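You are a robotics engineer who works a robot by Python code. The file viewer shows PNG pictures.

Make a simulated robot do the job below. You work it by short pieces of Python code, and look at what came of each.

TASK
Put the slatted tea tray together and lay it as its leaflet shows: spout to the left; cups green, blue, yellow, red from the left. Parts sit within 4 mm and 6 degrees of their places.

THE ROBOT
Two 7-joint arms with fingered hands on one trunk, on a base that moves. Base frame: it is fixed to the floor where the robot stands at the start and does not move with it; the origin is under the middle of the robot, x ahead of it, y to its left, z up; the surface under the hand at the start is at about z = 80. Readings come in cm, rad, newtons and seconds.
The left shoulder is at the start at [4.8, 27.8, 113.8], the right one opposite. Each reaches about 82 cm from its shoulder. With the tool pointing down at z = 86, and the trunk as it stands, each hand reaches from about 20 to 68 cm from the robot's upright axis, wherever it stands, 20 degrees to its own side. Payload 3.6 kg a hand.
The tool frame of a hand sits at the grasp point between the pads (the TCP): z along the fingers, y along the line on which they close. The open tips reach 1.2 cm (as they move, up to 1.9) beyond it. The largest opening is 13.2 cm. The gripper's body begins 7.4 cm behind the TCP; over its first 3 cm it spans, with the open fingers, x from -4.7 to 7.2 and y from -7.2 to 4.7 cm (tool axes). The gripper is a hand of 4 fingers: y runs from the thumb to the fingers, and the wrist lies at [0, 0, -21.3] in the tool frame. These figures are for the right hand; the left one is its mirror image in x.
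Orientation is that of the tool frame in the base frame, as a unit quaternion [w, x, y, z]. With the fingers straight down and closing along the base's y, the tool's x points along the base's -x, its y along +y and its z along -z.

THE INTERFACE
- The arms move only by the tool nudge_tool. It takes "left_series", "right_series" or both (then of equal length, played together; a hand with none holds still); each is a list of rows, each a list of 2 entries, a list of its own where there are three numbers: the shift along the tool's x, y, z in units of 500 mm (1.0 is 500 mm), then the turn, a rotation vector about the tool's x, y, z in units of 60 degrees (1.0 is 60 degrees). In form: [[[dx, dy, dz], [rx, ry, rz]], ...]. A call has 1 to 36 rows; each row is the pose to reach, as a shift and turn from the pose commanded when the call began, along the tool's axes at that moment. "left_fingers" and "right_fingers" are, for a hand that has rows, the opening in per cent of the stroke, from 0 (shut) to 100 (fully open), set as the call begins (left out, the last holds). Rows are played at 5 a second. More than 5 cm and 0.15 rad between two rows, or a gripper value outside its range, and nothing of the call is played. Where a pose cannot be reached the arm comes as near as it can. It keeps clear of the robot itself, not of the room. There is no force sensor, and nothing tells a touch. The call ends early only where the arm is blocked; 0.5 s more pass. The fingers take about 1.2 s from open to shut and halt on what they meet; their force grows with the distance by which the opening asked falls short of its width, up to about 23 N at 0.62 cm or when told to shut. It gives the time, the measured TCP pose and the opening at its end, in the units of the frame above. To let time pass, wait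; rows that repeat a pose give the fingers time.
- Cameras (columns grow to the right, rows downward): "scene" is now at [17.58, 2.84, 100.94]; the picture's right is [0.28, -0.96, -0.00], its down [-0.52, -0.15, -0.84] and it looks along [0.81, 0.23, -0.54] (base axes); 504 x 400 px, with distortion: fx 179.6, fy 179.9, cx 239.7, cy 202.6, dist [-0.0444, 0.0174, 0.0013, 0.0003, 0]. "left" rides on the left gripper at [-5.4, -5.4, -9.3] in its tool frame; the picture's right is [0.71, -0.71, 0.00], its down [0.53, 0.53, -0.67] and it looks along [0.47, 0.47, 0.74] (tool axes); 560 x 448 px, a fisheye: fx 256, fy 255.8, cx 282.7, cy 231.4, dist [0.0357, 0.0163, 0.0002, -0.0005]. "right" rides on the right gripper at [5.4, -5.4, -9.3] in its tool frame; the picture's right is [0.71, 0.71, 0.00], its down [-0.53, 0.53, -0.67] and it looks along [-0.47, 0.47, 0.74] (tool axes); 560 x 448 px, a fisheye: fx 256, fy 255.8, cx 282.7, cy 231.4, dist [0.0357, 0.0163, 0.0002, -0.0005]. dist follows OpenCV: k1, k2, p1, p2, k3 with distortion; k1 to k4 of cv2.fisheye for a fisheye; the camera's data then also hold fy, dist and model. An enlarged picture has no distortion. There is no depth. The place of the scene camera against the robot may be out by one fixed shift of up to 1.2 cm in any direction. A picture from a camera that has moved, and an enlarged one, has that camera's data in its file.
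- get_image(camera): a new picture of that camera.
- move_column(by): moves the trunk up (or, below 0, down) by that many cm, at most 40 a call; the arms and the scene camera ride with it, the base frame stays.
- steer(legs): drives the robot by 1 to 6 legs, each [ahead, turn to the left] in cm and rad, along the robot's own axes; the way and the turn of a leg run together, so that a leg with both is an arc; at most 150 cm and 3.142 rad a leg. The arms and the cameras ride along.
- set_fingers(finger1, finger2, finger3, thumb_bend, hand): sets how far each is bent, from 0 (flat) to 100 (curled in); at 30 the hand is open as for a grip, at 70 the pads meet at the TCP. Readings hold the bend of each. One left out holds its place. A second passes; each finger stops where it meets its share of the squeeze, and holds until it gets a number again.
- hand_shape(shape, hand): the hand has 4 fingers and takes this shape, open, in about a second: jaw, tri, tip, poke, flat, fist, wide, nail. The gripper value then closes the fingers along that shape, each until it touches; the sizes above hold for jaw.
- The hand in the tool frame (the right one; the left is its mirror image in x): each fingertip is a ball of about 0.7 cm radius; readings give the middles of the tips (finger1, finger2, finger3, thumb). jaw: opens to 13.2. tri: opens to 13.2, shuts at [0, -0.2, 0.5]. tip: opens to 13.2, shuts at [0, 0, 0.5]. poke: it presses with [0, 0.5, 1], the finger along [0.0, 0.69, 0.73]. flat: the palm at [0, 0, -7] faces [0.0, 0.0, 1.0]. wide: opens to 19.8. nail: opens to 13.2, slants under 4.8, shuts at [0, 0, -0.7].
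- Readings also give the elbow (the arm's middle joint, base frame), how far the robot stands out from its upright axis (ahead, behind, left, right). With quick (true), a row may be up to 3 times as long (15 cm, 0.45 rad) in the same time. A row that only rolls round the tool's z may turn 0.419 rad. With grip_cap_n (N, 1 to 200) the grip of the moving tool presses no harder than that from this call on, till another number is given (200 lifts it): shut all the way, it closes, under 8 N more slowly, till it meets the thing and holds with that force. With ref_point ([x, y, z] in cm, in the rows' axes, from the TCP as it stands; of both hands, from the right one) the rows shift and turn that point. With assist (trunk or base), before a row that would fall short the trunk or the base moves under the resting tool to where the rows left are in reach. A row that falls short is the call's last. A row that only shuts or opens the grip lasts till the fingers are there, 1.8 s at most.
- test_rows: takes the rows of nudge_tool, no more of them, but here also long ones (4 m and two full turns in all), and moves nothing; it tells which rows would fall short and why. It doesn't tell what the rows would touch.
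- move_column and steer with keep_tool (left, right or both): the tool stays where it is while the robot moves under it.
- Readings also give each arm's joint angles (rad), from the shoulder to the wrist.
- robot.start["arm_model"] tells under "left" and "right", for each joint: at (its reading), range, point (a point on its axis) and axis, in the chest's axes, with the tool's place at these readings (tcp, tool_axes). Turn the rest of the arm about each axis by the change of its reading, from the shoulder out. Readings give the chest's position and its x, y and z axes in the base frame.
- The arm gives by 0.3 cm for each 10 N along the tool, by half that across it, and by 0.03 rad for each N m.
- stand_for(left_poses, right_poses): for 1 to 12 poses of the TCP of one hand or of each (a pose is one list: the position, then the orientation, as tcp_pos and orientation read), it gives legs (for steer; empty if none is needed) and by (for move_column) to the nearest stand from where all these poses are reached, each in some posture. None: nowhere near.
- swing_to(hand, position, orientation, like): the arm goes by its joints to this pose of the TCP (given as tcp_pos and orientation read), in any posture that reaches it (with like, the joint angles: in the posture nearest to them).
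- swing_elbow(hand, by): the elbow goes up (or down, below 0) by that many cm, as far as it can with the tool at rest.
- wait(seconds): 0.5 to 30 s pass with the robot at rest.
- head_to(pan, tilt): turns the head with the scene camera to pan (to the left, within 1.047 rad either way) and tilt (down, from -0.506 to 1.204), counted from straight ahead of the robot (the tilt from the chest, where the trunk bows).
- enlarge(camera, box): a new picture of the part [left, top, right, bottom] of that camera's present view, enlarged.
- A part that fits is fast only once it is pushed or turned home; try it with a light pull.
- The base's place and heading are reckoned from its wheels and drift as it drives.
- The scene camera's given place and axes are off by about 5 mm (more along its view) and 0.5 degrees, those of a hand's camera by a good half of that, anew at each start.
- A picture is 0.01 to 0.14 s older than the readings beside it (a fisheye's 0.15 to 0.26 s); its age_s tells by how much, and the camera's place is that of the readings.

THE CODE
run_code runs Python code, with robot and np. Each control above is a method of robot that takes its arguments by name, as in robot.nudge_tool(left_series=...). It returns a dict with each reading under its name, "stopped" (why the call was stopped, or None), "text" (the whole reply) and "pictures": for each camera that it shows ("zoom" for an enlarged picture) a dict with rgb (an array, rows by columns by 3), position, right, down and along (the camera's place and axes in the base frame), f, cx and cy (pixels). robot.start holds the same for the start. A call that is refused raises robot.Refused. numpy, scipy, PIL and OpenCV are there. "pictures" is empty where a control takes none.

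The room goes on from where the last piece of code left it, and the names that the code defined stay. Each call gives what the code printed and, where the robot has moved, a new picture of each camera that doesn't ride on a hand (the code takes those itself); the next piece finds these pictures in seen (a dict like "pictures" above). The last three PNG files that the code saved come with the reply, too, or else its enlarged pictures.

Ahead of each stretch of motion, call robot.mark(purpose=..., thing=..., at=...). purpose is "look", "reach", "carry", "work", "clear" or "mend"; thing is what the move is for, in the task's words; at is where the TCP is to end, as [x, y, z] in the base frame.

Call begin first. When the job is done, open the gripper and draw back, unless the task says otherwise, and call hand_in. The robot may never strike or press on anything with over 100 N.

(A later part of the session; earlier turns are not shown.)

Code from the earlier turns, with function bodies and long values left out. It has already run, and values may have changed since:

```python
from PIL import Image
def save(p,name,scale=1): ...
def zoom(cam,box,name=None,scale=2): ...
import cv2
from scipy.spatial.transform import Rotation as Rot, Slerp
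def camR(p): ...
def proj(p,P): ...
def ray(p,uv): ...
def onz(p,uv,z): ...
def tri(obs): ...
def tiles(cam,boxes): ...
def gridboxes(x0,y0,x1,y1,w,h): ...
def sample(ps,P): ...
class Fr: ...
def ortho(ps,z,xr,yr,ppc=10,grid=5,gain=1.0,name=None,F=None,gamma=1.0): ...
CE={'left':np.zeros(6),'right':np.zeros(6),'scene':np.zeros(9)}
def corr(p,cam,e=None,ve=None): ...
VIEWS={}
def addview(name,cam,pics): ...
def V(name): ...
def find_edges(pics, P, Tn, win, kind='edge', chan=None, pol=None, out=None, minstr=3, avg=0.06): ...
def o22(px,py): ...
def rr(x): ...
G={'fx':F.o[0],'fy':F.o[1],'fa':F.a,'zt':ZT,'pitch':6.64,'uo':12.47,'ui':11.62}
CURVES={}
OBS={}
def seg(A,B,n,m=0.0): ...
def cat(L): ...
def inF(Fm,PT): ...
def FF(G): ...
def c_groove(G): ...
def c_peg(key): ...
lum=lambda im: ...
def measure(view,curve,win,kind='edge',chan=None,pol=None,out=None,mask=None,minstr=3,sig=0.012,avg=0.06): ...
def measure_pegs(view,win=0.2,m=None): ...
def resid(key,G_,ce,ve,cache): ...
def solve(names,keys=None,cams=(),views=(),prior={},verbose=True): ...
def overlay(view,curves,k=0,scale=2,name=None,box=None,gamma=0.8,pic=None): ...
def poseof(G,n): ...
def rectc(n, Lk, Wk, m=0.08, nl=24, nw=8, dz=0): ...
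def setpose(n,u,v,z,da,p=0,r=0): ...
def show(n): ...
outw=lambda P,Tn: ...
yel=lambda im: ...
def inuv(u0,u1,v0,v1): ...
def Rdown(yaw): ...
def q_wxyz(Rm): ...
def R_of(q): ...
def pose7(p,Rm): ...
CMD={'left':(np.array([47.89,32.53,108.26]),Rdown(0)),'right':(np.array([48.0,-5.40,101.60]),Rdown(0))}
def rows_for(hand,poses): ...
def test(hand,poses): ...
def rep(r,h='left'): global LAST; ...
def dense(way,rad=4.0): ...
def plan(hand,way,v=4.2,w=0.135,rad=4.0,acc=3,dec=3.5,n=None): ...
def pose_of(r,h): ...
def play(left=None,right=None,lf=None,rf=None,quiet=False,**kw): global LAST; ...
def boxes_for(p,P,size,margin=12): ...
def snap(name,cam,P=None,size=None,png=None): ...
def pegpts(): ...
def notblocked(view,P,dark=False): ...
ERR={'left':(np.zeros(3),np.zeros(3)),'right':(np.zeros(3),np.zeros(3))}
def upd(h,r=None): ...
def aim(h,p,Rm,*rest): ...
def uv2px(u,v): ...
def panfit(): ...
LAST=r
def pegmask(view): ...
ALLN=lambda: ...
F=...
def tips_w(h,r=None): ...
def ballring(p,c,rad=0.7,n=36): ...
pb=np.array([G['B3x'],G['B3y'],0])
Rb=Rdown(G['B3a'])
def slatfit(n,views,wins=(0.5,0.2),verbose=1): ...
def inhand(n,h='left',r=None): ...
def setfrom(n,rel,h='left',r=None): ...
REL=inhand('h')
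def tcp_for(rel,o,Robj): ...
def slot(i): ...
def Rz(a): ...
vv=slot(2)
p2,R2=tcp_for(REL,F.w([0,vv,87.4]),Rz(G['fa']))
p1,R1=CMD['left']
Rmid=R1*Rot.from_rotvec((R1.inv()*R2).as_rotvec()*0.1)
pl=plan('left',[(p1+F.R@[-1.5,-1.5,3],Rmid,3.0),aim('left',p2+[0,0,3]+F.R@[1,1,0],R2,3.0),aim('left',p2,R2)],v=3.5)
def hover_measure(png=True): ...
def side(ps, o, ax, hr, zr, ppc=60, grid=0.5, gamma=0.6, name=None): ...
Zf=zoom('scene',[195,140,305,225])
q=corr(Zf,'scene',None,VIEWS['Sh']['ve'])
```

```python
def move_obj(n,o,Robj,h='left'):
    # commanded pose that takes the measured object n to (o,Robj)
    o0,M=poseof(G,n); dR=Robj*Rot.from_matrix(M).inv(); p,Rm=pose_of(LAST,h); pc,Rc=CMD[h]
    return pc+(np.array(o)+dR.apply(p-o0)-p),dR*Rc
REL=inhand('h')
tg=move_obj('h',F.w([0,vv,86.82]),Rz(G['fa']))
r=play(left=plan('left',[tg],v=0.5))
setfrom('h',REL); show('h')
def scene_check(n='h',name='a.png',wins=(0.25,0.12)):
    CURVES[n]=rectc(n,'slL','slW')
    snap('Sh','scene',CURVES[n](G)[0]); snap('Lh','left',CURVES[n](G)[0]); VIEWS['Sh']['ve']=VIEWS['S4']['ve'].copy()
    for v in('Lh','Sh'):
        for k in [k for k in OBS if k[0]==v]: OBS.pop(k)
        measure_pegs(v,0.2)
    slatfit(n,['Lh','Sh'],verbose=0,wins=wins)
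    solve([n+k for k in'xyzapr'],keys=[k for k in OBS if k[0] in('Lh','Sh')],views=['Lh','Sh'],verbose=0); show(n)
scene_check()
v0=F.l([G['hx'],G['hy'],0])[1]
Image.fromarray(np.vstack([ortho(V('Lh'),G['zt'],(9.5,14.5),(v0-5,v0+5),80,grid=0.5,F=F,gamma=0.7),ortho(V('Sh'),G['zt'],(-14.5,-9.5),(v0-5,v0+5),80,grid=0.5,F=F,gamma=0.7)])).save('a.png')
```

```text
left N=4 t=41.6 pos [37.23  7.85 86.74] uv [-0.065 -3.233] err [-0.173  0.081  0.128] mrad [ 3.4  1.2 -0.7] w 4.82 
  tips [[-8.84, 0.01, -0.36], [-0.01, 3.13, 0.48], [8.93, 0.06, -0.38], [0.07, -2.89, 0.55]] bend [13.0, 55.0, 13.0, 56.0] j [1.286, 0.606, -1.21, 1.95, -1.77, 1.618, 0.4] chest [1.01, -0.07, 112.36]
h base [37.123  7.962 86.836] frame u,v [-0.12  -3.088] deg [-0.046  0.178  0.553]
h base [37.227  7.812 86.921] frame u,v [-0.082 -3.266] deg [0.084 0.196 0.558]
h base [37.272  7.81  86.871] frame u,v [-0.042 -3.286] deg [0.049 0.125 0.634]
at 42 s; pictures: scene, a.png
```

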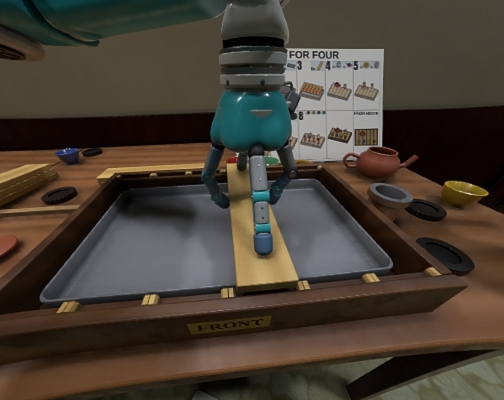

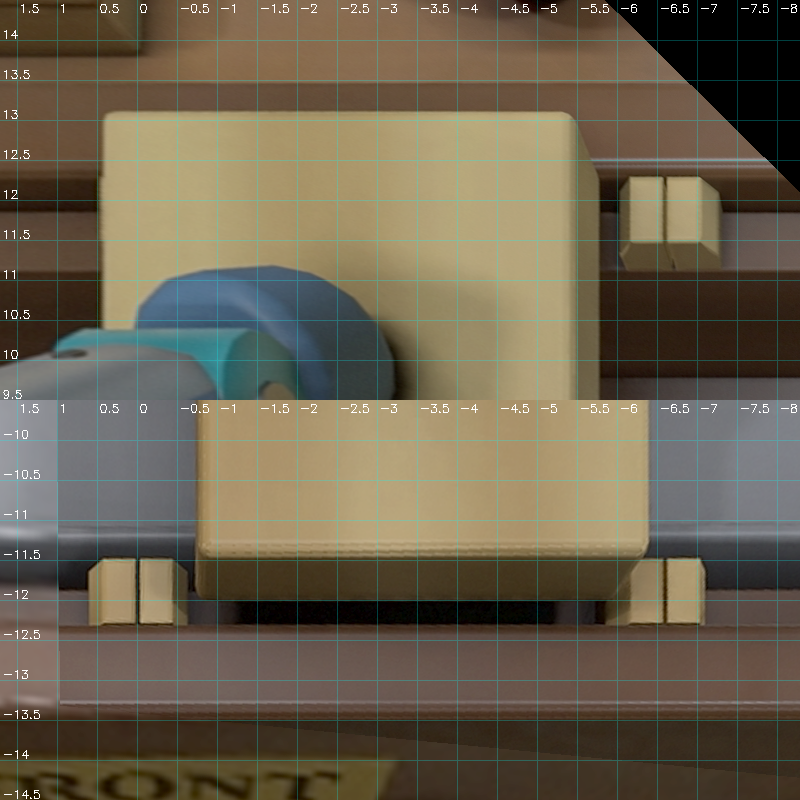

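```python
p1,R1=CMD['left']
r=play(left=plan('left',[(p1+F.R@[0.02,-0.01,-1.34],R1)],v=0.4))
setfrom('h',REL); scene_check()
Image.fromarray(np.vstack([ortho(V('Lh'),G['zt'],(9.5,14.5),(v0-5,v0+5),80,grid=0.5,F=F,gamma=0.7),ortho(V('Sh'),G['zt'],(-14.5,-9.5),(v0-5,v0+5),80,grid=0.5,F=F,gamma=0.7)])).save('a.png')
```

```text
left N=7 t=43.1 pos [37.37  7.68 85.74] uv [-0.002 -3.444] err [-0.055 -0.088  0.468] mrad [ 0.3 -3.5 -2.6] w 4.82 
  tips [[-9.08, 0.01, -0.41], [-0.01, 3.13, 0.48], [9.02, -0.08, -0.42], [0.07, -2.89, 0.55]] bend [13.0, 55.0, 12.0, 56.0] j [1.272, 0.6, -1.222, 1.943, -1.791, 1.604, 0.394] chest [0.77, 0.04, 112.28]
h base [37.344  7.805 86.008] frame u,v [ 0.023 -3.319] deg [ 0.015 -0.158  0.092]
h base [37.333  7.787 85.995] frame u,v [ 0.006 -3.331] deg [ 0.014 -0.046  0.393]
at 43 s; pictures: scene, a.png
```

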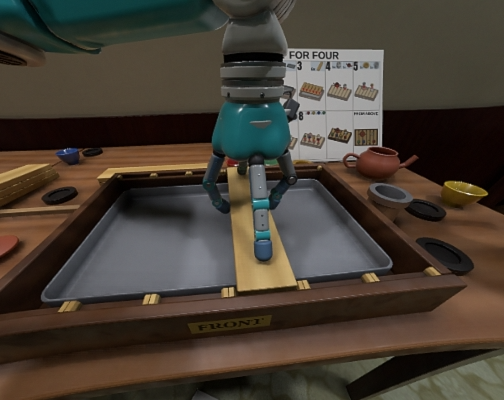

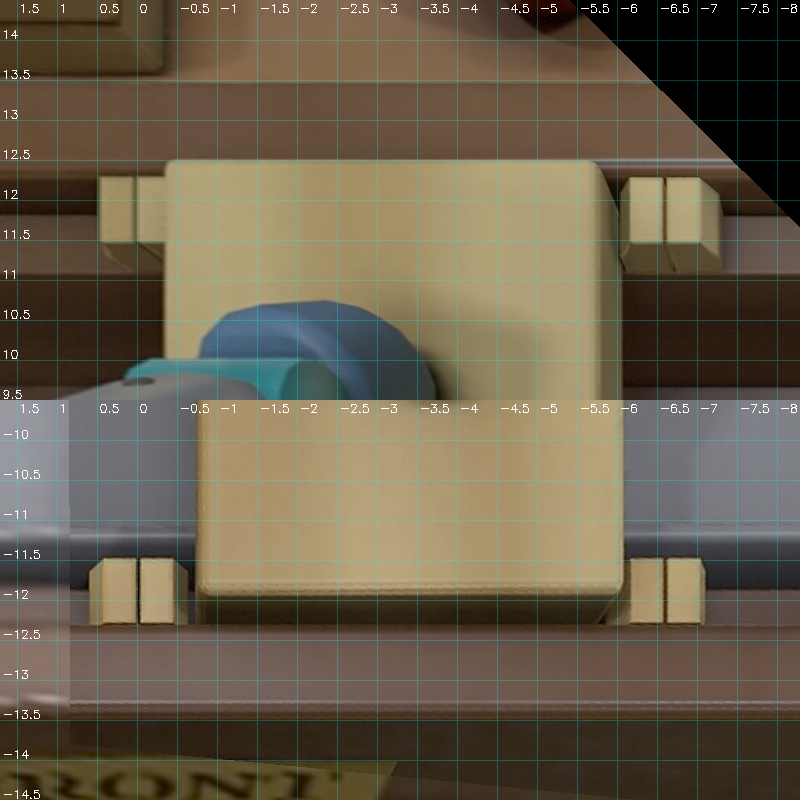

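```python
robot.mark(purpose="clear",thing="slat",at=list(F.w([0,-3.3,90])))
p1,R1=CMD['left']
r=play(left=[(p1+[0,0,0.3],R1),(p1+[0,0,0.35],R1),(p1+[0,0,0.6],R1)],lf=60,quiet=True)
ERR['left']=(np.array([0,0,0.22]),np.zeros(3))
robot.mark(purpose="reach",thing="slat",at=[pb[0],pb[1],82.75])
pl=plan('left',[(p1+[0,0,5.0],R1,2.5),aim('left',pb+[0,0,90],Rb,3.0),aim('left',pb+[0,0,86],Rb)])
r=play(left=pl)
for k in'xyzapr': G['s'+k]=G['B3'+k]
G['sz']=82.61; CURVES['s']=rectc('s','slL','slW')
setpose('p2',0,slot(2),85.99,0); CURVES['p2']=rectc('p2','slL','slW')
snap('Lh','left',np.vstack([CURVES['s'](G)[0],pegpts()[:5]])); snap('Sh','scene',np.vstack([CURVES['p2'](G)[0],pegpts()]))
for k in [k for k in OBS if k[0] in('Lh','Sh')]: OBS.pop(k)
print(measure_pegs('Sh',0.2),measure_pegs('Lh',0.2)); solve([],keys=[k for k in OBS if k[0] in('Lh','Sh')],views=['Sh','Lh']); print(VIEWS['Sh']['ve'],VIEWS['Lh']['ve'])
for win in(0.5,0.2):
    measure('Lh','s',win,'edge',yel,-1,outw,sig=0.03,minstr=4); solve(['sx','sy','sz','sa'],keys=[('Lh','s')],prior={'sz':(82.61,0.03)},verbose=0)
show('s'); slatfit('p2',['Sh'])
overlay('Lh',['s','groove'],k=-1,name='a.png');
```

```text
left N=17 t=48.1 pos [48.5  33.24 85.84] uv [20.205 15.762] err [-0.028 -0.068  0.06 ] mrad [ 1.1  1.7 -4.4] w 7.87 
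  tips [[-9.23, 0.01, -0.58], [-0.03, 4.55, 0.54], [9.6, -0.08, -0.88], [0.08, -4.63, 0.48]] bend [8.0, 46.0, 5.0, 46.0] j [1.079, 1.122, -1.054, 1.677, -1.691, 1.508, 1.154] chest [1.01, -0.07, 112.39]
(array([1, 1, 1, 1, 1, 1, 1, 1, 1, 1]), 70) (array([0, 0, 0, 0, 1, 0, 0, 0, 0, 0]), 7)

Sh/groove:30,0.002 Sh/pegi:20,0.007 Sh/pego:20,0.006 Lh/groove:3,0.010 Lh/pegi:2,0.018 Lh/pego:2,0.006
[-0.     0.    -0.     0.001  0.005  0.009] [-0.001  0.001 -0.     0.068  0.087 -0.01 ]
s base [48.568 33.565 82.605] frame u,v [20.395 16.035] deg [89.912  0.     0.   ]
p2x=37.289(0.029) p2y=7.801(0.010) p2z=86.047(0.032) p2a=0.401(0.001) p2p=-0.001(0.002) p2r=-0.001(0.008)
Sh/p2:64,0.004
p2 base [37.289  7.801 86.047] frame u,v [-0.029 -3.301] deg [ 0.044 -0.035 -0.036]
at 48 s; pictures: scene, a.png
```

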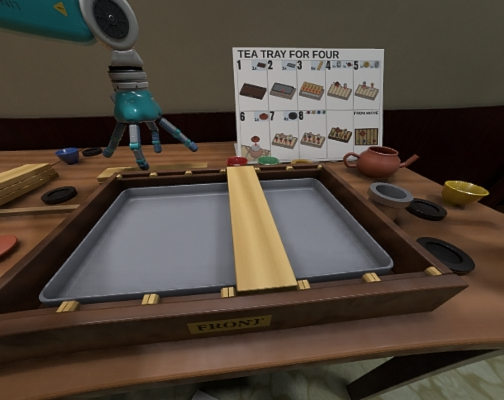

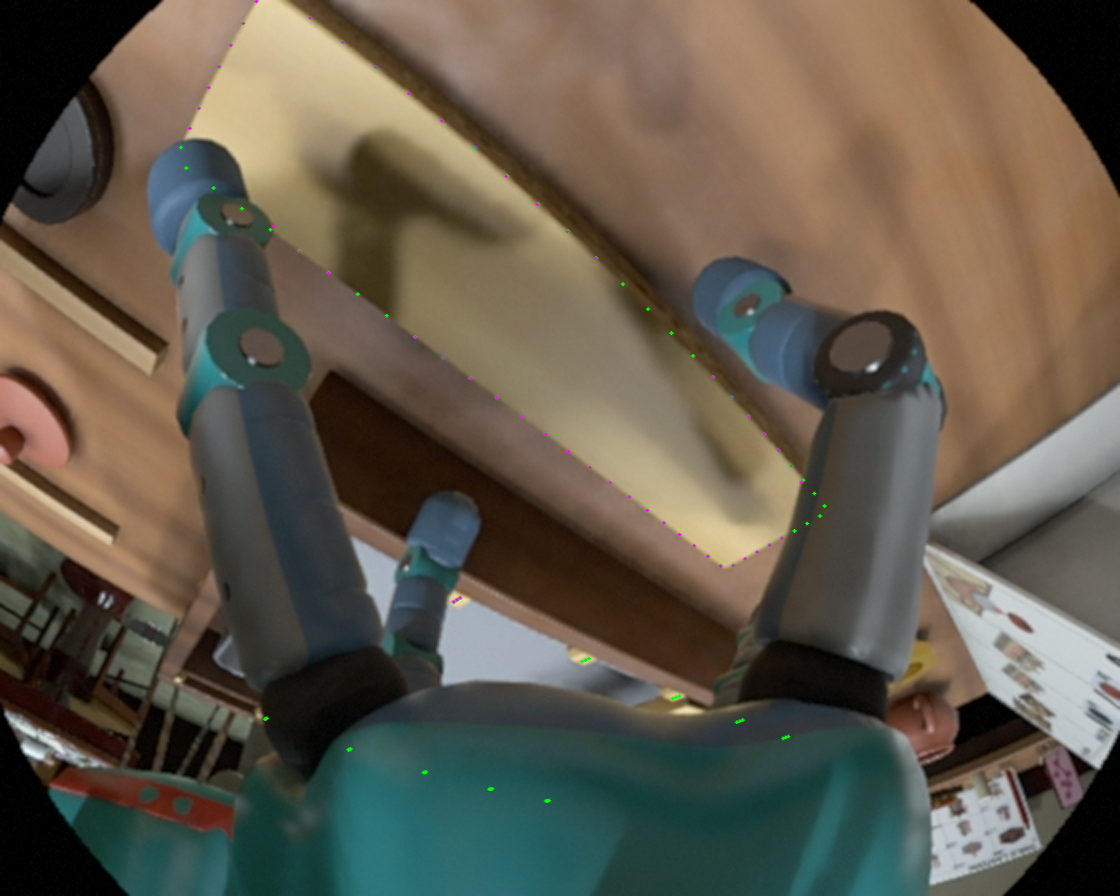

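```python
def grip(h='left',cap=12,val=0,**kw):
    return play(**{h:[CMD[h]],h[0]+'f':val},grip_cap_n=cap,**kw)
def pick_slat(n,dz=0.08,du=0.15,lf=None):
    upd('left'); o,M=poseof(G,n); Rg=Rot.from_matrix(M)*Rdown(0)
    pt=o+M@[0,0,dz]+F.R@[du,0,0]
    robot.mark(purpose="reach",thing="slat",at=list(pt))
    play(left=plan('left',[aim('left',pt,Rg)],v=1.5),lf=lf)
    r=grip(); return inhand(n)
def carry_slat(i,hz=87.0,lift=6.5,mid=(-1.5,-1.5),v=3.6):
    p2,R2=tcp_for(REL,F.w([0,slot(i),hz]),Rz(G['fa'])); robot.mark(purpose="carry",thing="slat",at=list(p2-[0,0,hz-86]))
    p1,R1=CMD['left']; ERR['left']=(np.array([0,-0.05,0.15]),np.zeros(3))
    pl=plan('left',[(np.r_[p1[:2],89.5],R1,3.0),aim('left',p2+[0,0,3],R2,2.0),aim('left',p2,R2)],v=v)
    t=test('left',pl[:36]).split('\n')[0]; print(len(pl),t); assert t.startswith('every')
    return play(left=pl)
REL=pick_slat('s'); print(REL[0],REL[1].as_euler('ZYX',degrees=True))
assert 4.4<LAST['left_grip_width']<5.3
carry_slat(1,87.2)
hover_measure(); print(inhand('h')[0])
```

```text
left N=6 t=49.5 pos [48.72 33.58 82.76] uv [20.54  15.989] err [-0.014 -0.111  0.135] mrad [1.6 6.1 0.1] w 7.87 
  tips [[-9.23, 0.01, -0.58], [-0.03, 4.55, 0.54], [9.6, -0.08, -0.88], [0.08, -4.63, 0.48]] bend [8.0, 46.0, 5.0, 46.0] j [1.037, 1.093, -1.077, 1.635, -1.733, 1.456, 1.14] chest [1.02, -0.07, 112.38]
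left N=1 t=51.6 pos [48.71 33.63 82.75] uv [20.551 16.039] err [-0.024 -0.061  0.125] mrad [2.2 3.3 0.1] w 4.72 
  tips [[-8.75, 0.04, -0.24], [-0.02, 3.07, 0.52], [8.83, 0.0, -0.32], [0.02, -2.88, 0.49]] bend [16.0, 55.0, 14.0, 56.0] j [1.037, 1.094, -1.077, 1.637, -1.733, 1.456, 1.14] chest [1.02, -0.07, 112.38]
[0.004 0.156 0.145] [-179.741   -0.095  179.936]
17 every row is in reach
left N=17 t=55.4 pos [39.84  1.63 87.42] uv [-0.084 -9.978] err [-0.111 -0.015  0.225] mrad [ 0.3  1.5 -2. ] w 4.67 
  tips [[-8.44, 0.02, 0.02], [-0.02, 3.07, 0.52], [8.33, 0.07, -0.01], [0.02, -2.88, 0.49]] bend [18.0, 55.0, 20.0, 56.0] j [1.386, 0.422, -1.229, 1.703, -1.745, 1.607, 0.356] chest [1.02, -0.07, 112.38]
(array([1, 1, 1, 1, 0, 0, 1, 0, 0, 0]), 21)
(array([1, 0, 1, 1, 1, 1, 1, 1, 1, 1]), 50)
h base [39.906  1.632 87.161] frame u,v [ -0.023 -10.002] deg [-0.056 -0.171  0.215]
hx=39.932(0.014) hy=1.660(0.009) hz=87.194(0.013) ha=0.399(0.001) hp=-0.006(0.001) hr=0.010(0.004)
Lh/groove:9,0.023 Lh/pegi:6,0.008 Lh/pego:6,0.002 Sh/groove:18,0.005 Sh/pegi:16,0.010 Sh/pego:16,0.016 Lh/h:40,0.019 Sh/h:45,0.037
h base [39.932  1.66  87.194] frame u,v [ 0.013 -9.986] deg [-0.061 -0.345  0.556]
ve [ 0.    -0.001 -0.001 -0.044  0.008 -0.059] [ 0.     0.001 -0.001 -0.002  0.014  0.029]
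[-0.096 -0.009  0.226]
at 55 s; pictures: scene, a.png, b.png
```

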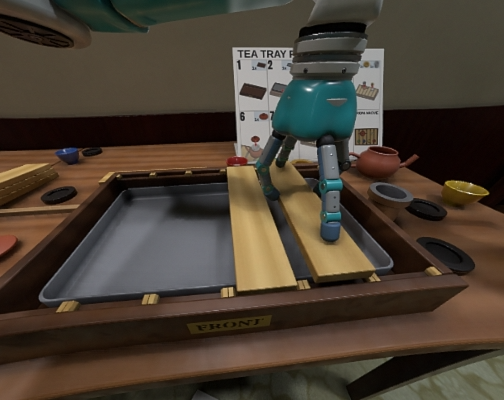

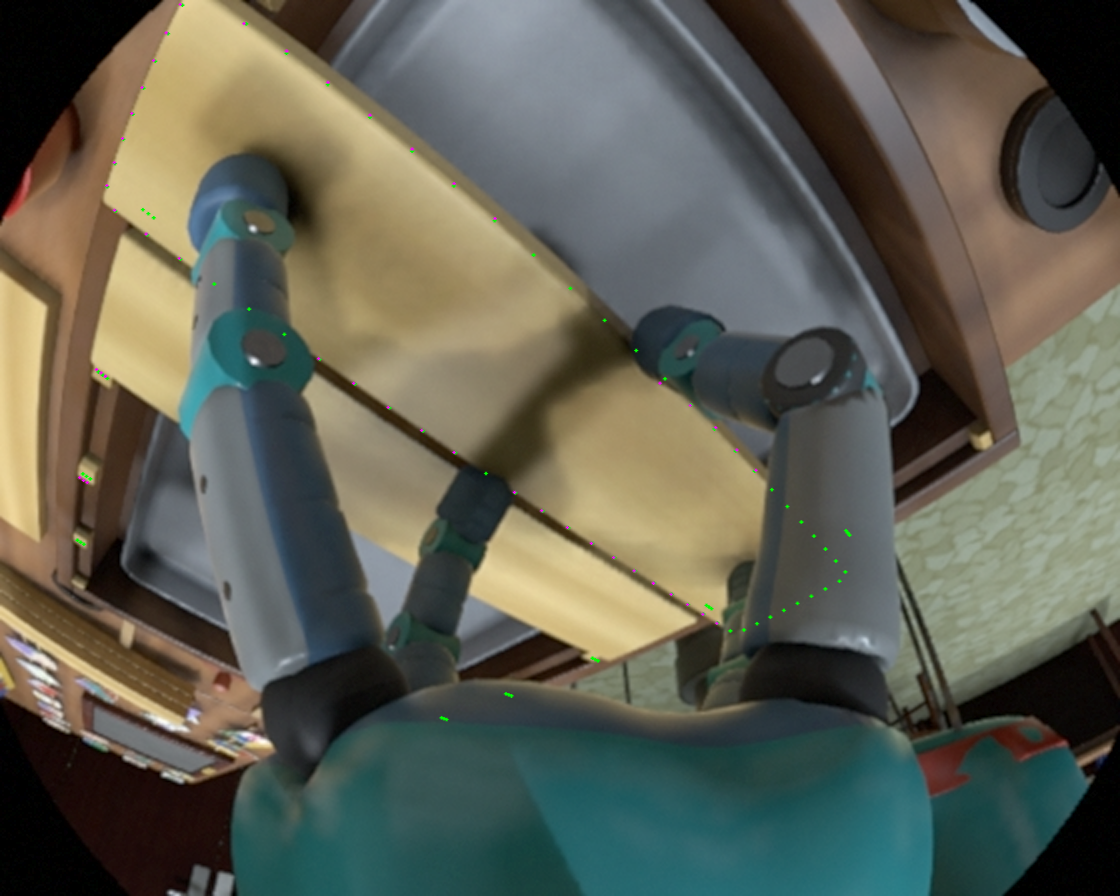

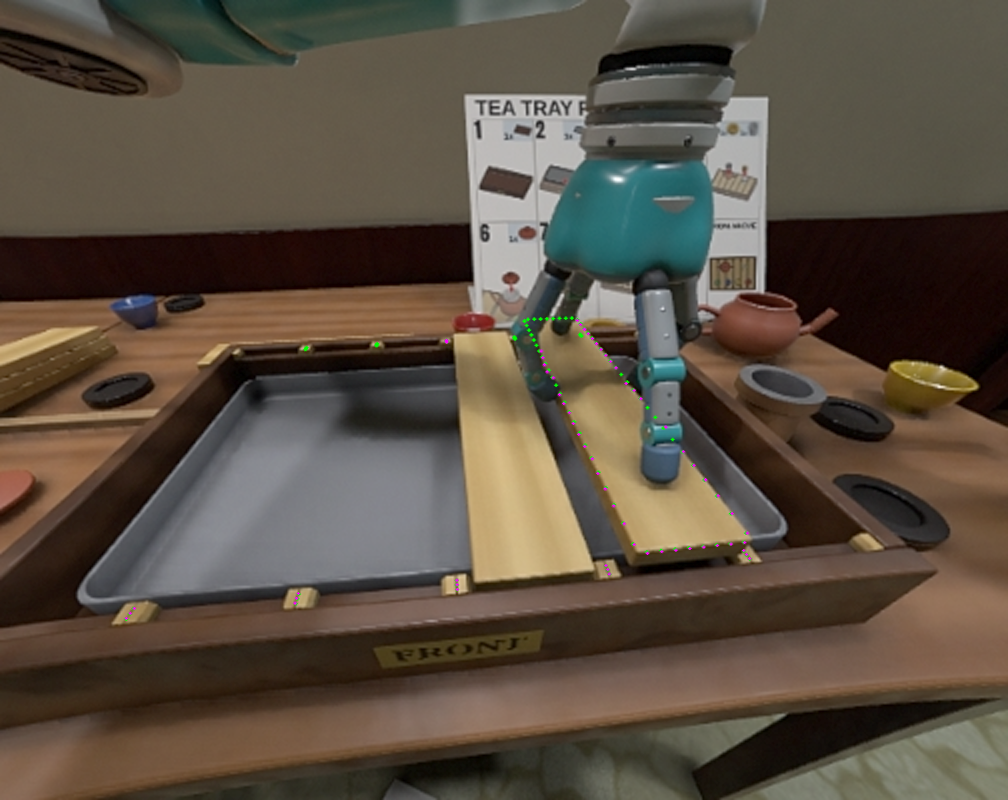

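```python
def endviews(z,n='h',name='a.png',extra=True):
    v0=F.l([G[n+'x'],G[n+'y'],0])[1]
    def one(z): return np.vstack([ortho(V('Lh'),z,(10,14),(v0-4,v0+4),75,grid=0.5,F=F,gamma=0.7),ortho(V('Sh'),z,(-14,-10),(v0-4,v0+4),75,grid=0.5,F=F,gamma=0.7)])
    Image.fromarray(np.hstack([one(z),one(G['zt'])])).save(name)
endviews(G['hz'])
for v in('Lh','Sh'):
    o=OBS[(v,'h')]; rs=resid((v,'h'),G,CE,{},{}); k=np.argsort(o['i'])
    print(v,[(int(i),round(float(x),2)) for i,x in zip(o['i'][k],rs[k])])
```

```text
Lh [(1, -0.02), (2, -0.01), (3, -0.01), (4, -0.01), (5, -0.01), (6, -0.01), (7, -0.01), (8, -0.01), (9, -0.01), (10, -0.01), (11, 0.0), (13, -0.01), (14, -0.01), (15, -0.01), (16, -0.0), (17, -0.0), (21, 0.0), (22, 0.0), (23, 0.0), (24, -0.04), (25, 0.02), (26, -0.04), (27, -0.04), (28, -0.03), (29, -0.03), (30, -0.03), (31, -0.04), (36, 0.15), (37, 0.02), (38, -0.04), (39, -0.04), (40, -0.04), (48, -0.02), (49, -0.02), (50, -0.02), (51, -0.03), (52, -0.03), (53, -0.03), (54, -0.04), (55, -0.04)]
Sh [(0, 0.03), (1, 0.03), (2, -0.04), (3, -0.05), (4, -0.05), (5, 0.01), (6, -0.06), (7, -0.07), (8, -0.07), (9, -0.0), (10, -0.07), (11, -0.07), (13, 0.06), (14, -0.15), (15, -0.11), (16, 0.02), (17, 0.14), (24, 0.03), (25, 0.06), (26, 0.02), (27, 0.02), (28, 0.02), (29, 0.02), (30, 0.01), (31, 0.0), (32, 0.01), (33, 0.0), (35, 0.12), (36, -0.01), (37, -0.01), (40, -0.12), (42, -0.04), (43, -0.03), (44, -0.04), (45, -0.04), (46, -0.04), (47, -0.05), (56, -0.01), (57, -0.01), (58, -0.02), (59, -0.02), (60, -0.03), (61, -0.04), (62, -0.04), (63, -0.05)]
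at 55 s; pictures: a.png
```

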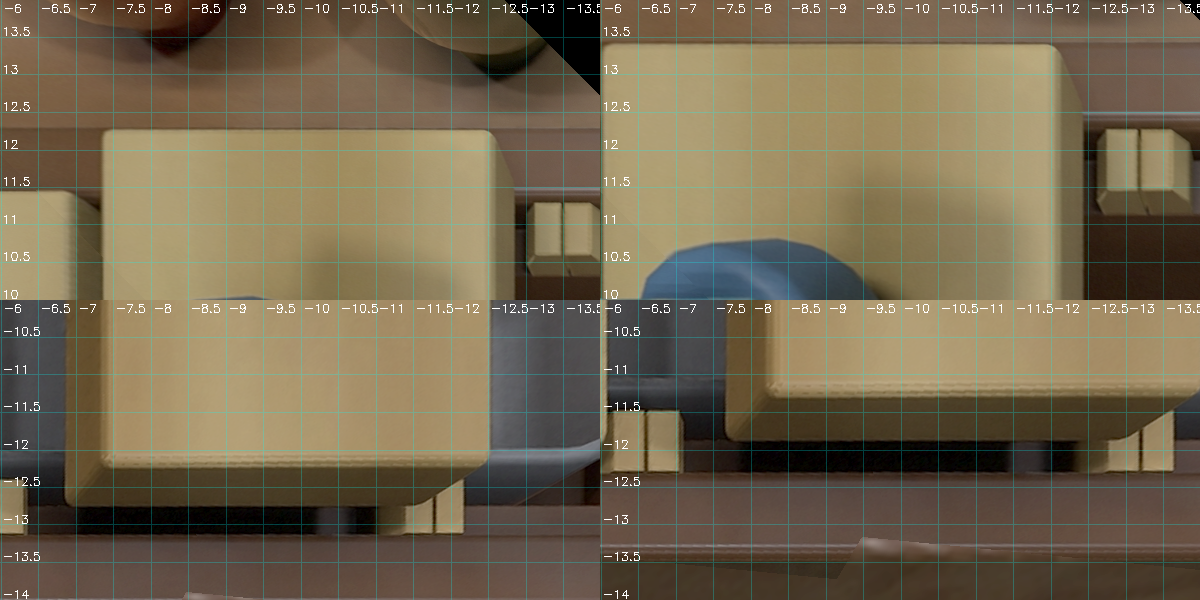

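```python
REL=inhand('h')
def lower_slat(i,ztcp,roll=True):
    p,Rm=pose_of(LAST,'left'); dzz=ztcp-p[2]
    o0,M=poseof(G,'h'); e=Rot.from_matrix(M).as_euler('ZYX')
    Robj=Rot.from_euler('ZYX',[G['fa'],e[1]*0.3,e[2]*0.5])
    tg=move_obj('h',F.w([0,slot(i),G['hz']+dzz]),Robj)
    first=(np.r_[tg[0][:2],CMD['left'][0][2]-0.25],tg[1],0.1)
    r=play(left=plan('left',[first,tg],v=0.4))
    setfrom('h',REL); scene_check(); endviews(G['hz'])
lower_slat(1,86.38)
```

```text
left N=6 t=56.8 pos [39.78  1.64 86.24] uv [-0.135 -9.946] err [-0.125 -0.082  0.085] mrad [-1.4 -2.1 -1.1] w 4.67 
  tips [[-8.44, 0.02, 0.02], [-0.02, 3.07, 0.52], [8.33, 0.07, -0.01], [0.02, -2.88, 0.49]] bend [18.0, 55.0, 20.0, 56.0] j [1.367, 0.422, -1.243, 1.703, -1.766, 1.587, 0.354] chest [1.02, -0.08, 112.38]
h base [39.834  1.669 86.046] frame u,v [-0.074 -9.94 ] deg [-0.077  0.039 -0.09 ]
h base [39.821  1.71  86.122] frame u,v [-0.07  -9.897] deg [-0.008 -0.145  0.246]
at 57 s; pictures: scene, a.png
```

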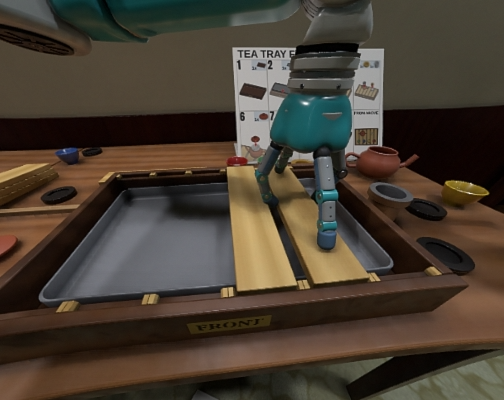

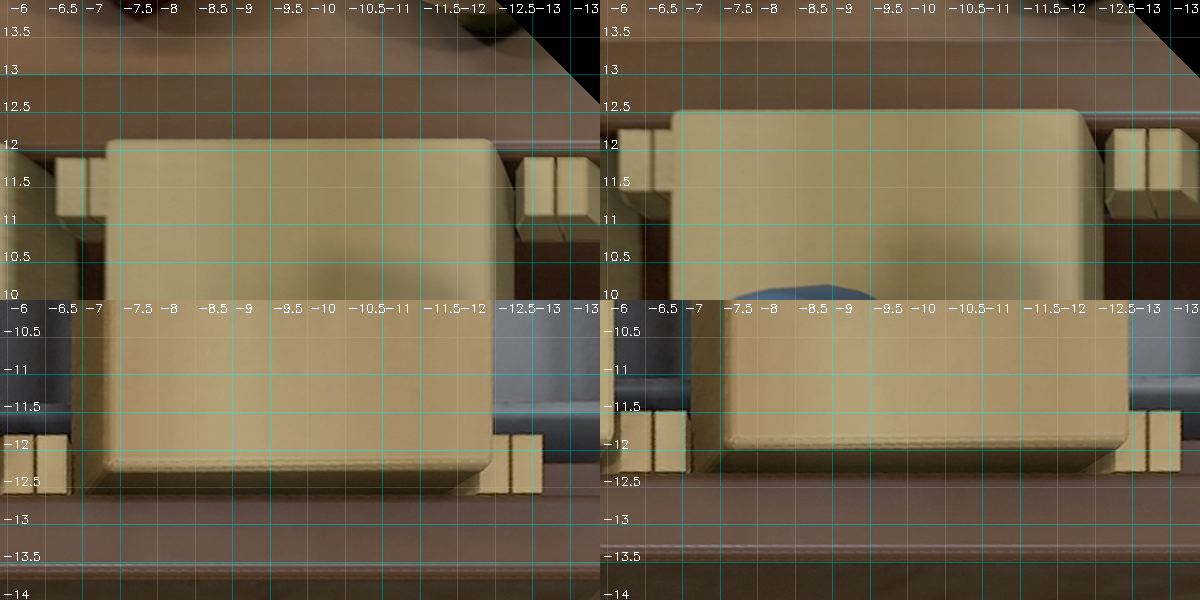

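```python
robot.mark(purpose="clear",thing="slat",at=list(F.w([0,-9.9,90])))
r=robot.set_fingers(thumb_bend=46,hand='left'); rep(r)
p1,R1=CMD['left']; ERR['left']=(np.array([0,-0.05,0.12]),np.zeros(3))
pb2=np.array([G['sx'],G['sy'],0])+F.R@[0.15,0,0]
robot.mark(purpose="reach",thing="slat",at=[pb2[0],pb2[1],81.5])
pl=plan('left',[(p1+[0,0,5.0],R1,2.5),aim('left',pb2+[0,0,90],Rb,3.0),aim('left',pb2+[0,0,85.5],Rb)])
r=play(left=pl)
def stack_measure(z,placed):
    G['sz']=z
    for i in placed: setpose('p%d'%i,0,slot(i),86.0,0); CURVES['p%d'%i]=rectc('p%d'%i,'slL','slW')
    snap('Lh','left',np.vstack([CURVES['s'](G)[0]])); snap('Sh','scene',np.vstack([CURVES['p%d'%i](G)[0] for i in placed]+[pegpts()]))
    for k in [k for k in OBS if k[0] in('Lh','Sh')]: OBS.pop(k)
    print(measure_pegs('Sh',0.2)); solve([],keys=[k for k in OBS if k[0] in('Sh',)],views=['Sh']); print(VIEWS['Sh']['ve'])
    for win in(0.5,0.2):
        measure('Lh','s',win,'edge',yel,-1,outw,sig=0.03,minstr=4); solve(['sx','sy','sz','sa'],keys=[('Lh','s')],prior={'sz':(z,0.03)},verbose=0)
    show('s')
    for i in placed: slatfit('p%d'%i,['Sh'],wins=(0.25,0.12),verbose=0)
    overlay('Lh',['s','groove'],k=-1,name='a.png')
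stack_measure(81.41,[1,2])
```

```text
t 57.7 stopped None left [39.78, 1.81, 86.41] [-0.001, -0.201, 0.98, -0.003] w 8.06 bend [19.0, 56.0, 21.0, 46.0] 
 tips [[-8.49, 0.02, 0.02], [0.01, 2.94, 0.47], [8.13, -0.01, -0.03], [0.0, -4.64, 0.58]] 
 j [1.367, 0.426, -1.241, 1.709, -1.765, 1.588, 0.356] chest [0.98, -0.04, 112.38] base [0.04, 0.31, 0.0]
left N=17 t=61.5 pos [48.66 33.59 85.55] uv [20.489 16.022] err [-0.046 -0.083  0.17 ] mrad [-2.8 -0.6  1.2] w 7.91 
  tips [[-8.26, 0.03, 0.06], [-0.04, 2.08, 0.16], [7.98, -0.06, 0.16], [0.0, -4.64, 0.58]] bend [21.0, 63.0, 24.0, 46.0] j [1.07, 1.119, -1.049, 1.663, -1.698, 1.501, 1.143] chest [1.01, -0.06, 112.38]
(array([1, 1, 1, 1, 1, 1, 1, 1, 1, 1]), 70)

Sh/groove:30,0.001 Sh/pegi:20,0.004 Sh/pego:20,0.005
[-0.     0.     0.     0.008  0.006  0.008]
s base [48.522 33.9   81.365] frame u,v [20.482 16.361] deg [90.  0.  0.]
p1 base [39.848  1.667 86.002] frame u,v [-0.062 -9.947] deg [ 0.164 -0.172 -0.043]
p2 base [37.281  7.798 86.06 ] frame u,v [-0.038 -3.3  ] deg [ 0.043  0.012 -0.124]
at 62 s; pictures: scene, a.png
```

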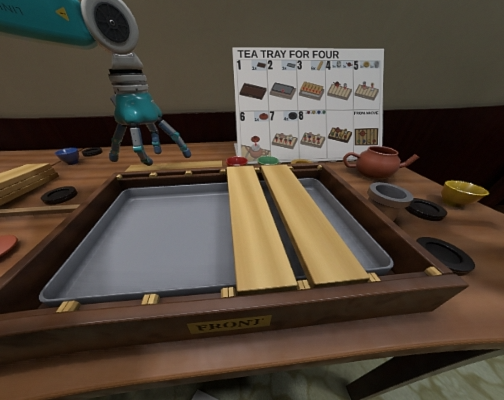

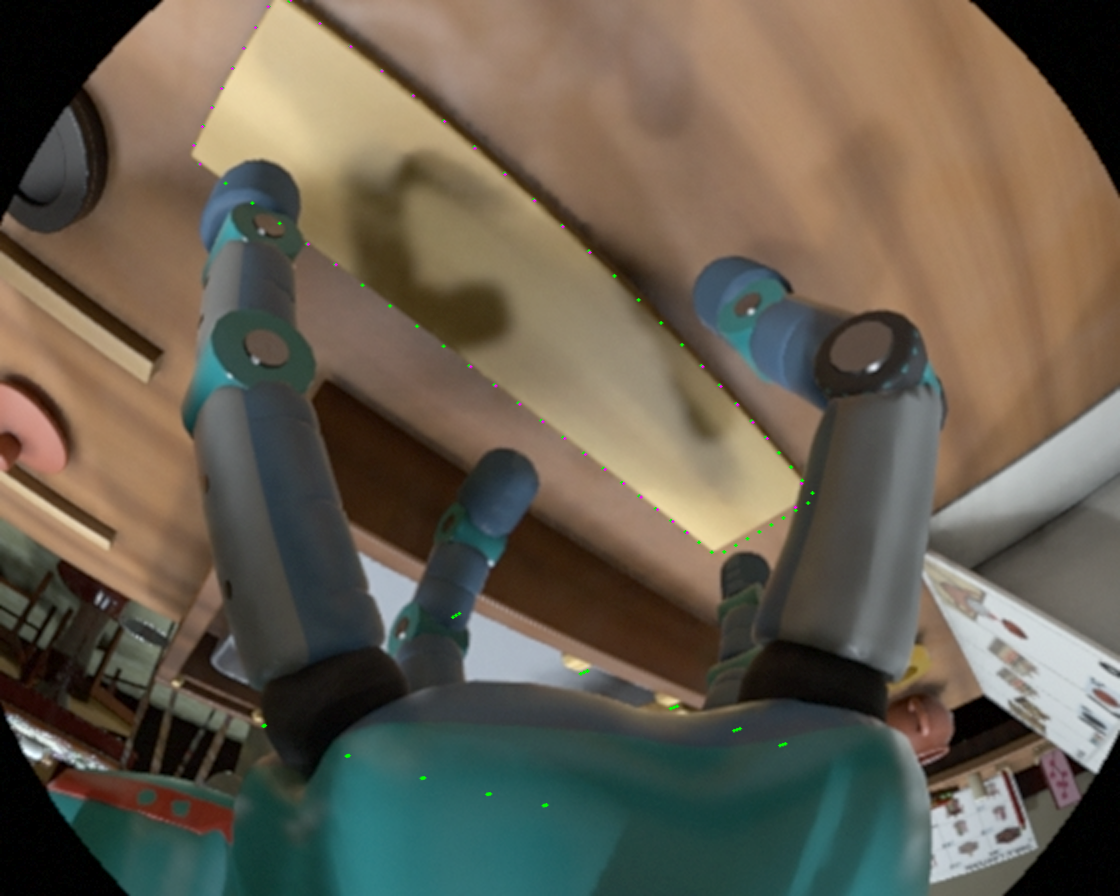

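```python
for win in(0.9,0.3,0.15):
    measure('Lh','s',win,'edge',yel,-1,outw,sig=0.03,minstr=4); solve(['sx','sy','sz','sa'],keys=[('Lh','s')],verbose=1)
show('s'); overlay('Lh',['s'],k=-1,name='a.png');
```

```text
sx=48.700(0.010) sy=33.807(0.011) sz=81.648(0.014) sa=1.977(0.001)
Lh/s:58,0.033
sx=48.689(0.010) sy=33.806(0.011) sz=81.640(0.014) sa=1.976(0.001)
Lh/s:51,0.025
sx=48.679(0.010) sy=33.802(0.011) sz=81.634(0.014) sa=1.976(0.001)
Lh/s:46,0.027
s base [48.679 33.802 81.634] frame u,v [20.589 16.21 ] deg [90.272  0.     0.   ]
at 62 s; pictures: a.png
```

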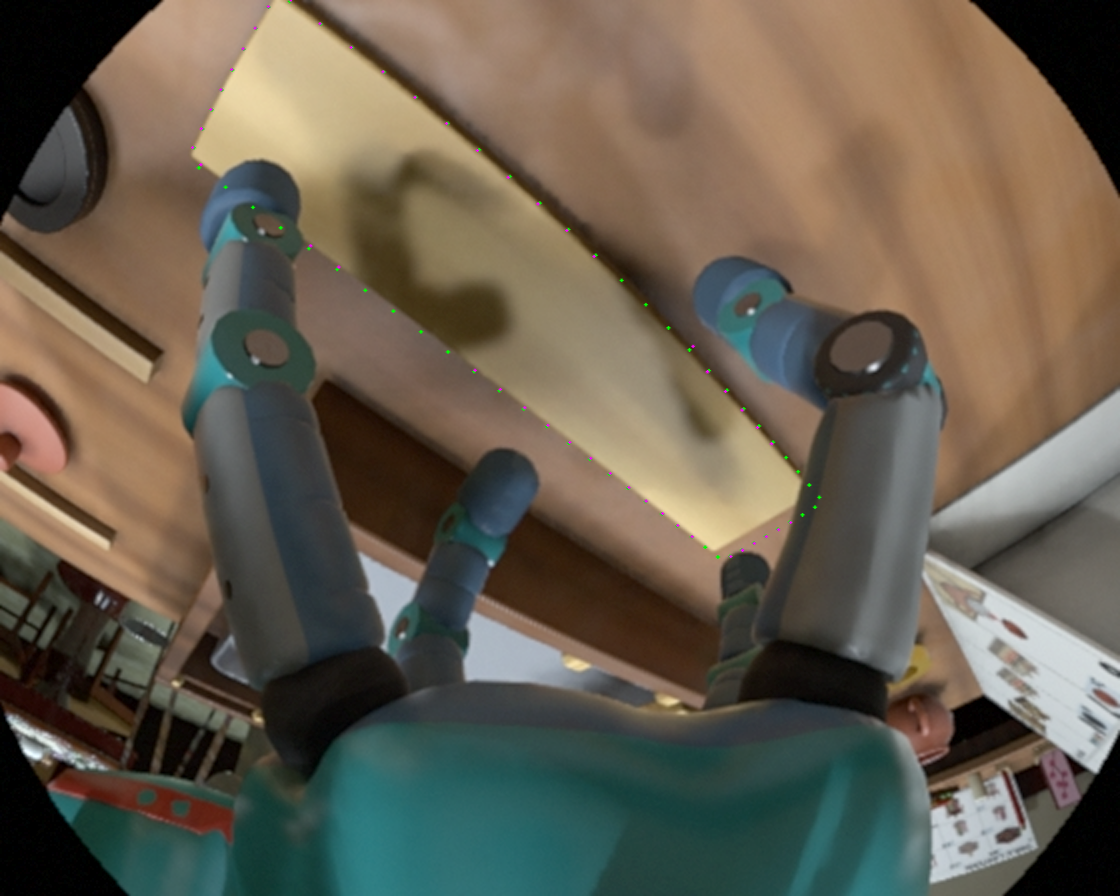

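```python
print([(tuple(p['position']),p['age_s']) for p in VIEWS['Lh']['pics']])
snap('Lh','left',np.vstack([CURVES['s'](G)[0]]))
print([(tuple(p['position']),p['age_s']) for p in VIEWS['Lh']['pics']])
G['sz']=81.41
for win in(0.6,0.3,0.15):
    measure('Lh','s',win,'edge',yel,-1,outw,sig=0.03,minstr=4); solve(['sx','sy','sz','sa'],keys=[('Lh','s')],verbose=1)
show('s'); overlay('Lh',['s'],k=-1,name='a.png');
ortho(V('Lh'),G['sz'],(14,27),(1,31),38,grid=1,F=F,gamma=0.7,name='b.png');
```

```text
[((np.float64(51.53), np.float64(40.74), np.float64(94.8)), 0.198), ((np.float64(51.53), np.float64(40.74), np.float64(94.8)), 0.215), ((np.float64(51.54), np.float64(40.74), np.float64(94.8)), 0.212), ((np.float64(51.54), np.float64(40.74), np.float64(94.8)), 0.185), ((np.float64(51.53), np.float64(40.75), np.float64(94.8)), 0.215)]
[((np.float64(51.54), np.float64(40.74), np.float64(94.8)), 0.192), ((np.float64(51.54), np.float64(40.74), np.float64(94.8)), 0.192), ((np.float64(51.54), np.float64(40.74), np.float64(94.8)), 0.192), ((np.float64(51.54), np.float64(40.74), np.float64(94.8)), 0.192), ((np.float64(51.54), np.float64(40.74), np.float64(94.8)), 0.192)]
sx=46.784(0.065) sy=57.908(1.093) sz=99.556(0.836) sa=1.606(0.017)
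Lh/s:9,0.075
sx=46.784(0.000) sy=57.908(0.000) sz=99.556(0.000) sa=1.606(0.000)

sx=46.784(0.000) sy=57.908(0.000) sz=99.556(0.000) sa=1.606(0.000)

s base [46.784 57.908 99.556] frame u,v [28.233 39.15 ] deg [69.104  0.     0.   ]
at 62 s; pictures: a.png, b.png
```

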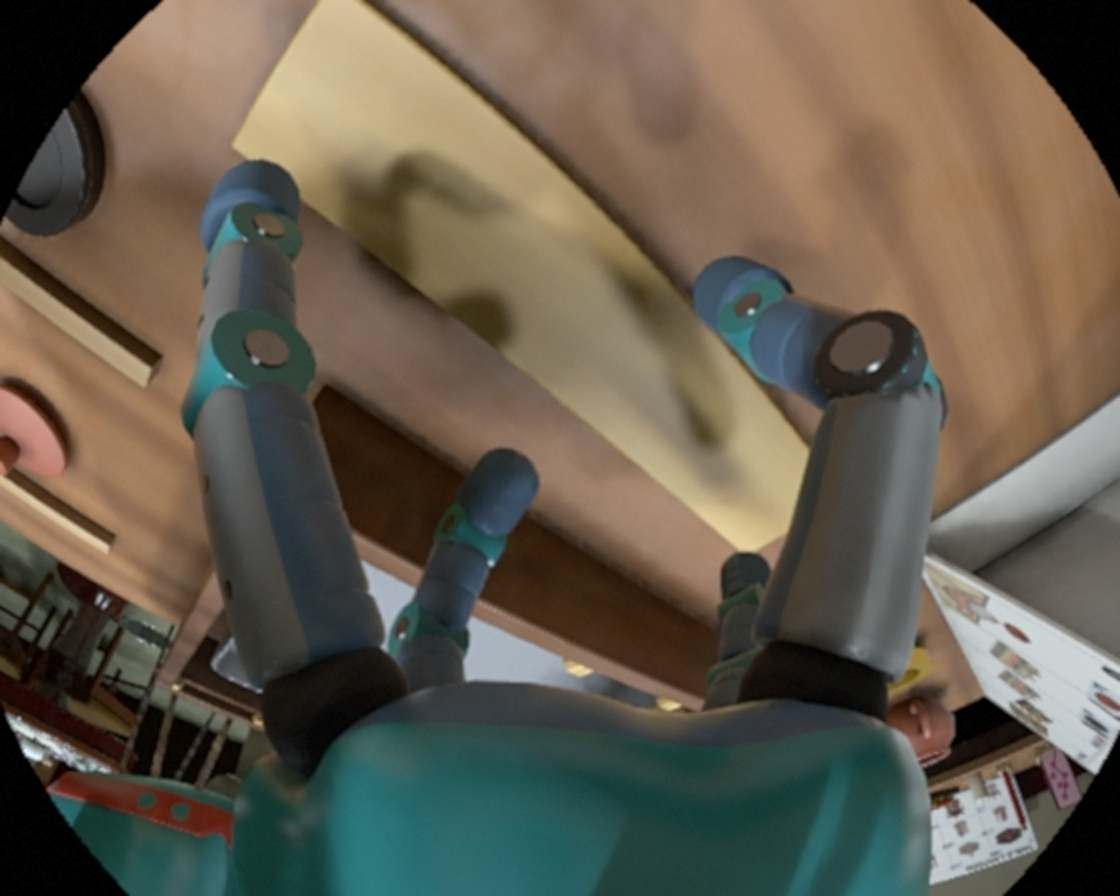

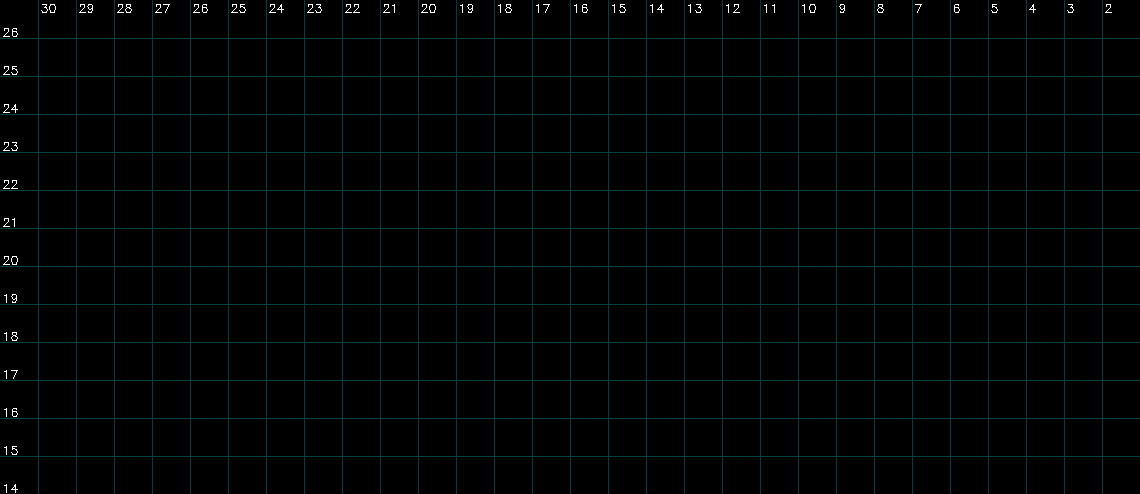

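```python
setpose('s',22,16.2,81.41,np.pi/2)
snap('Lh','left',np.vstack([CURVES['s'](G)[0]]))
ortho(V('Lh'),81.41,(14,29),(1,31),38,grid=1,F=F,gamma=0.7,name='b.png');
s_=robot.get_image(camera='scene'); print(s_['text']); save(s_['pictures']['scene'],'a.png',2)
```

```text
taken
at 62 s; pictures: b.png, a.png
```

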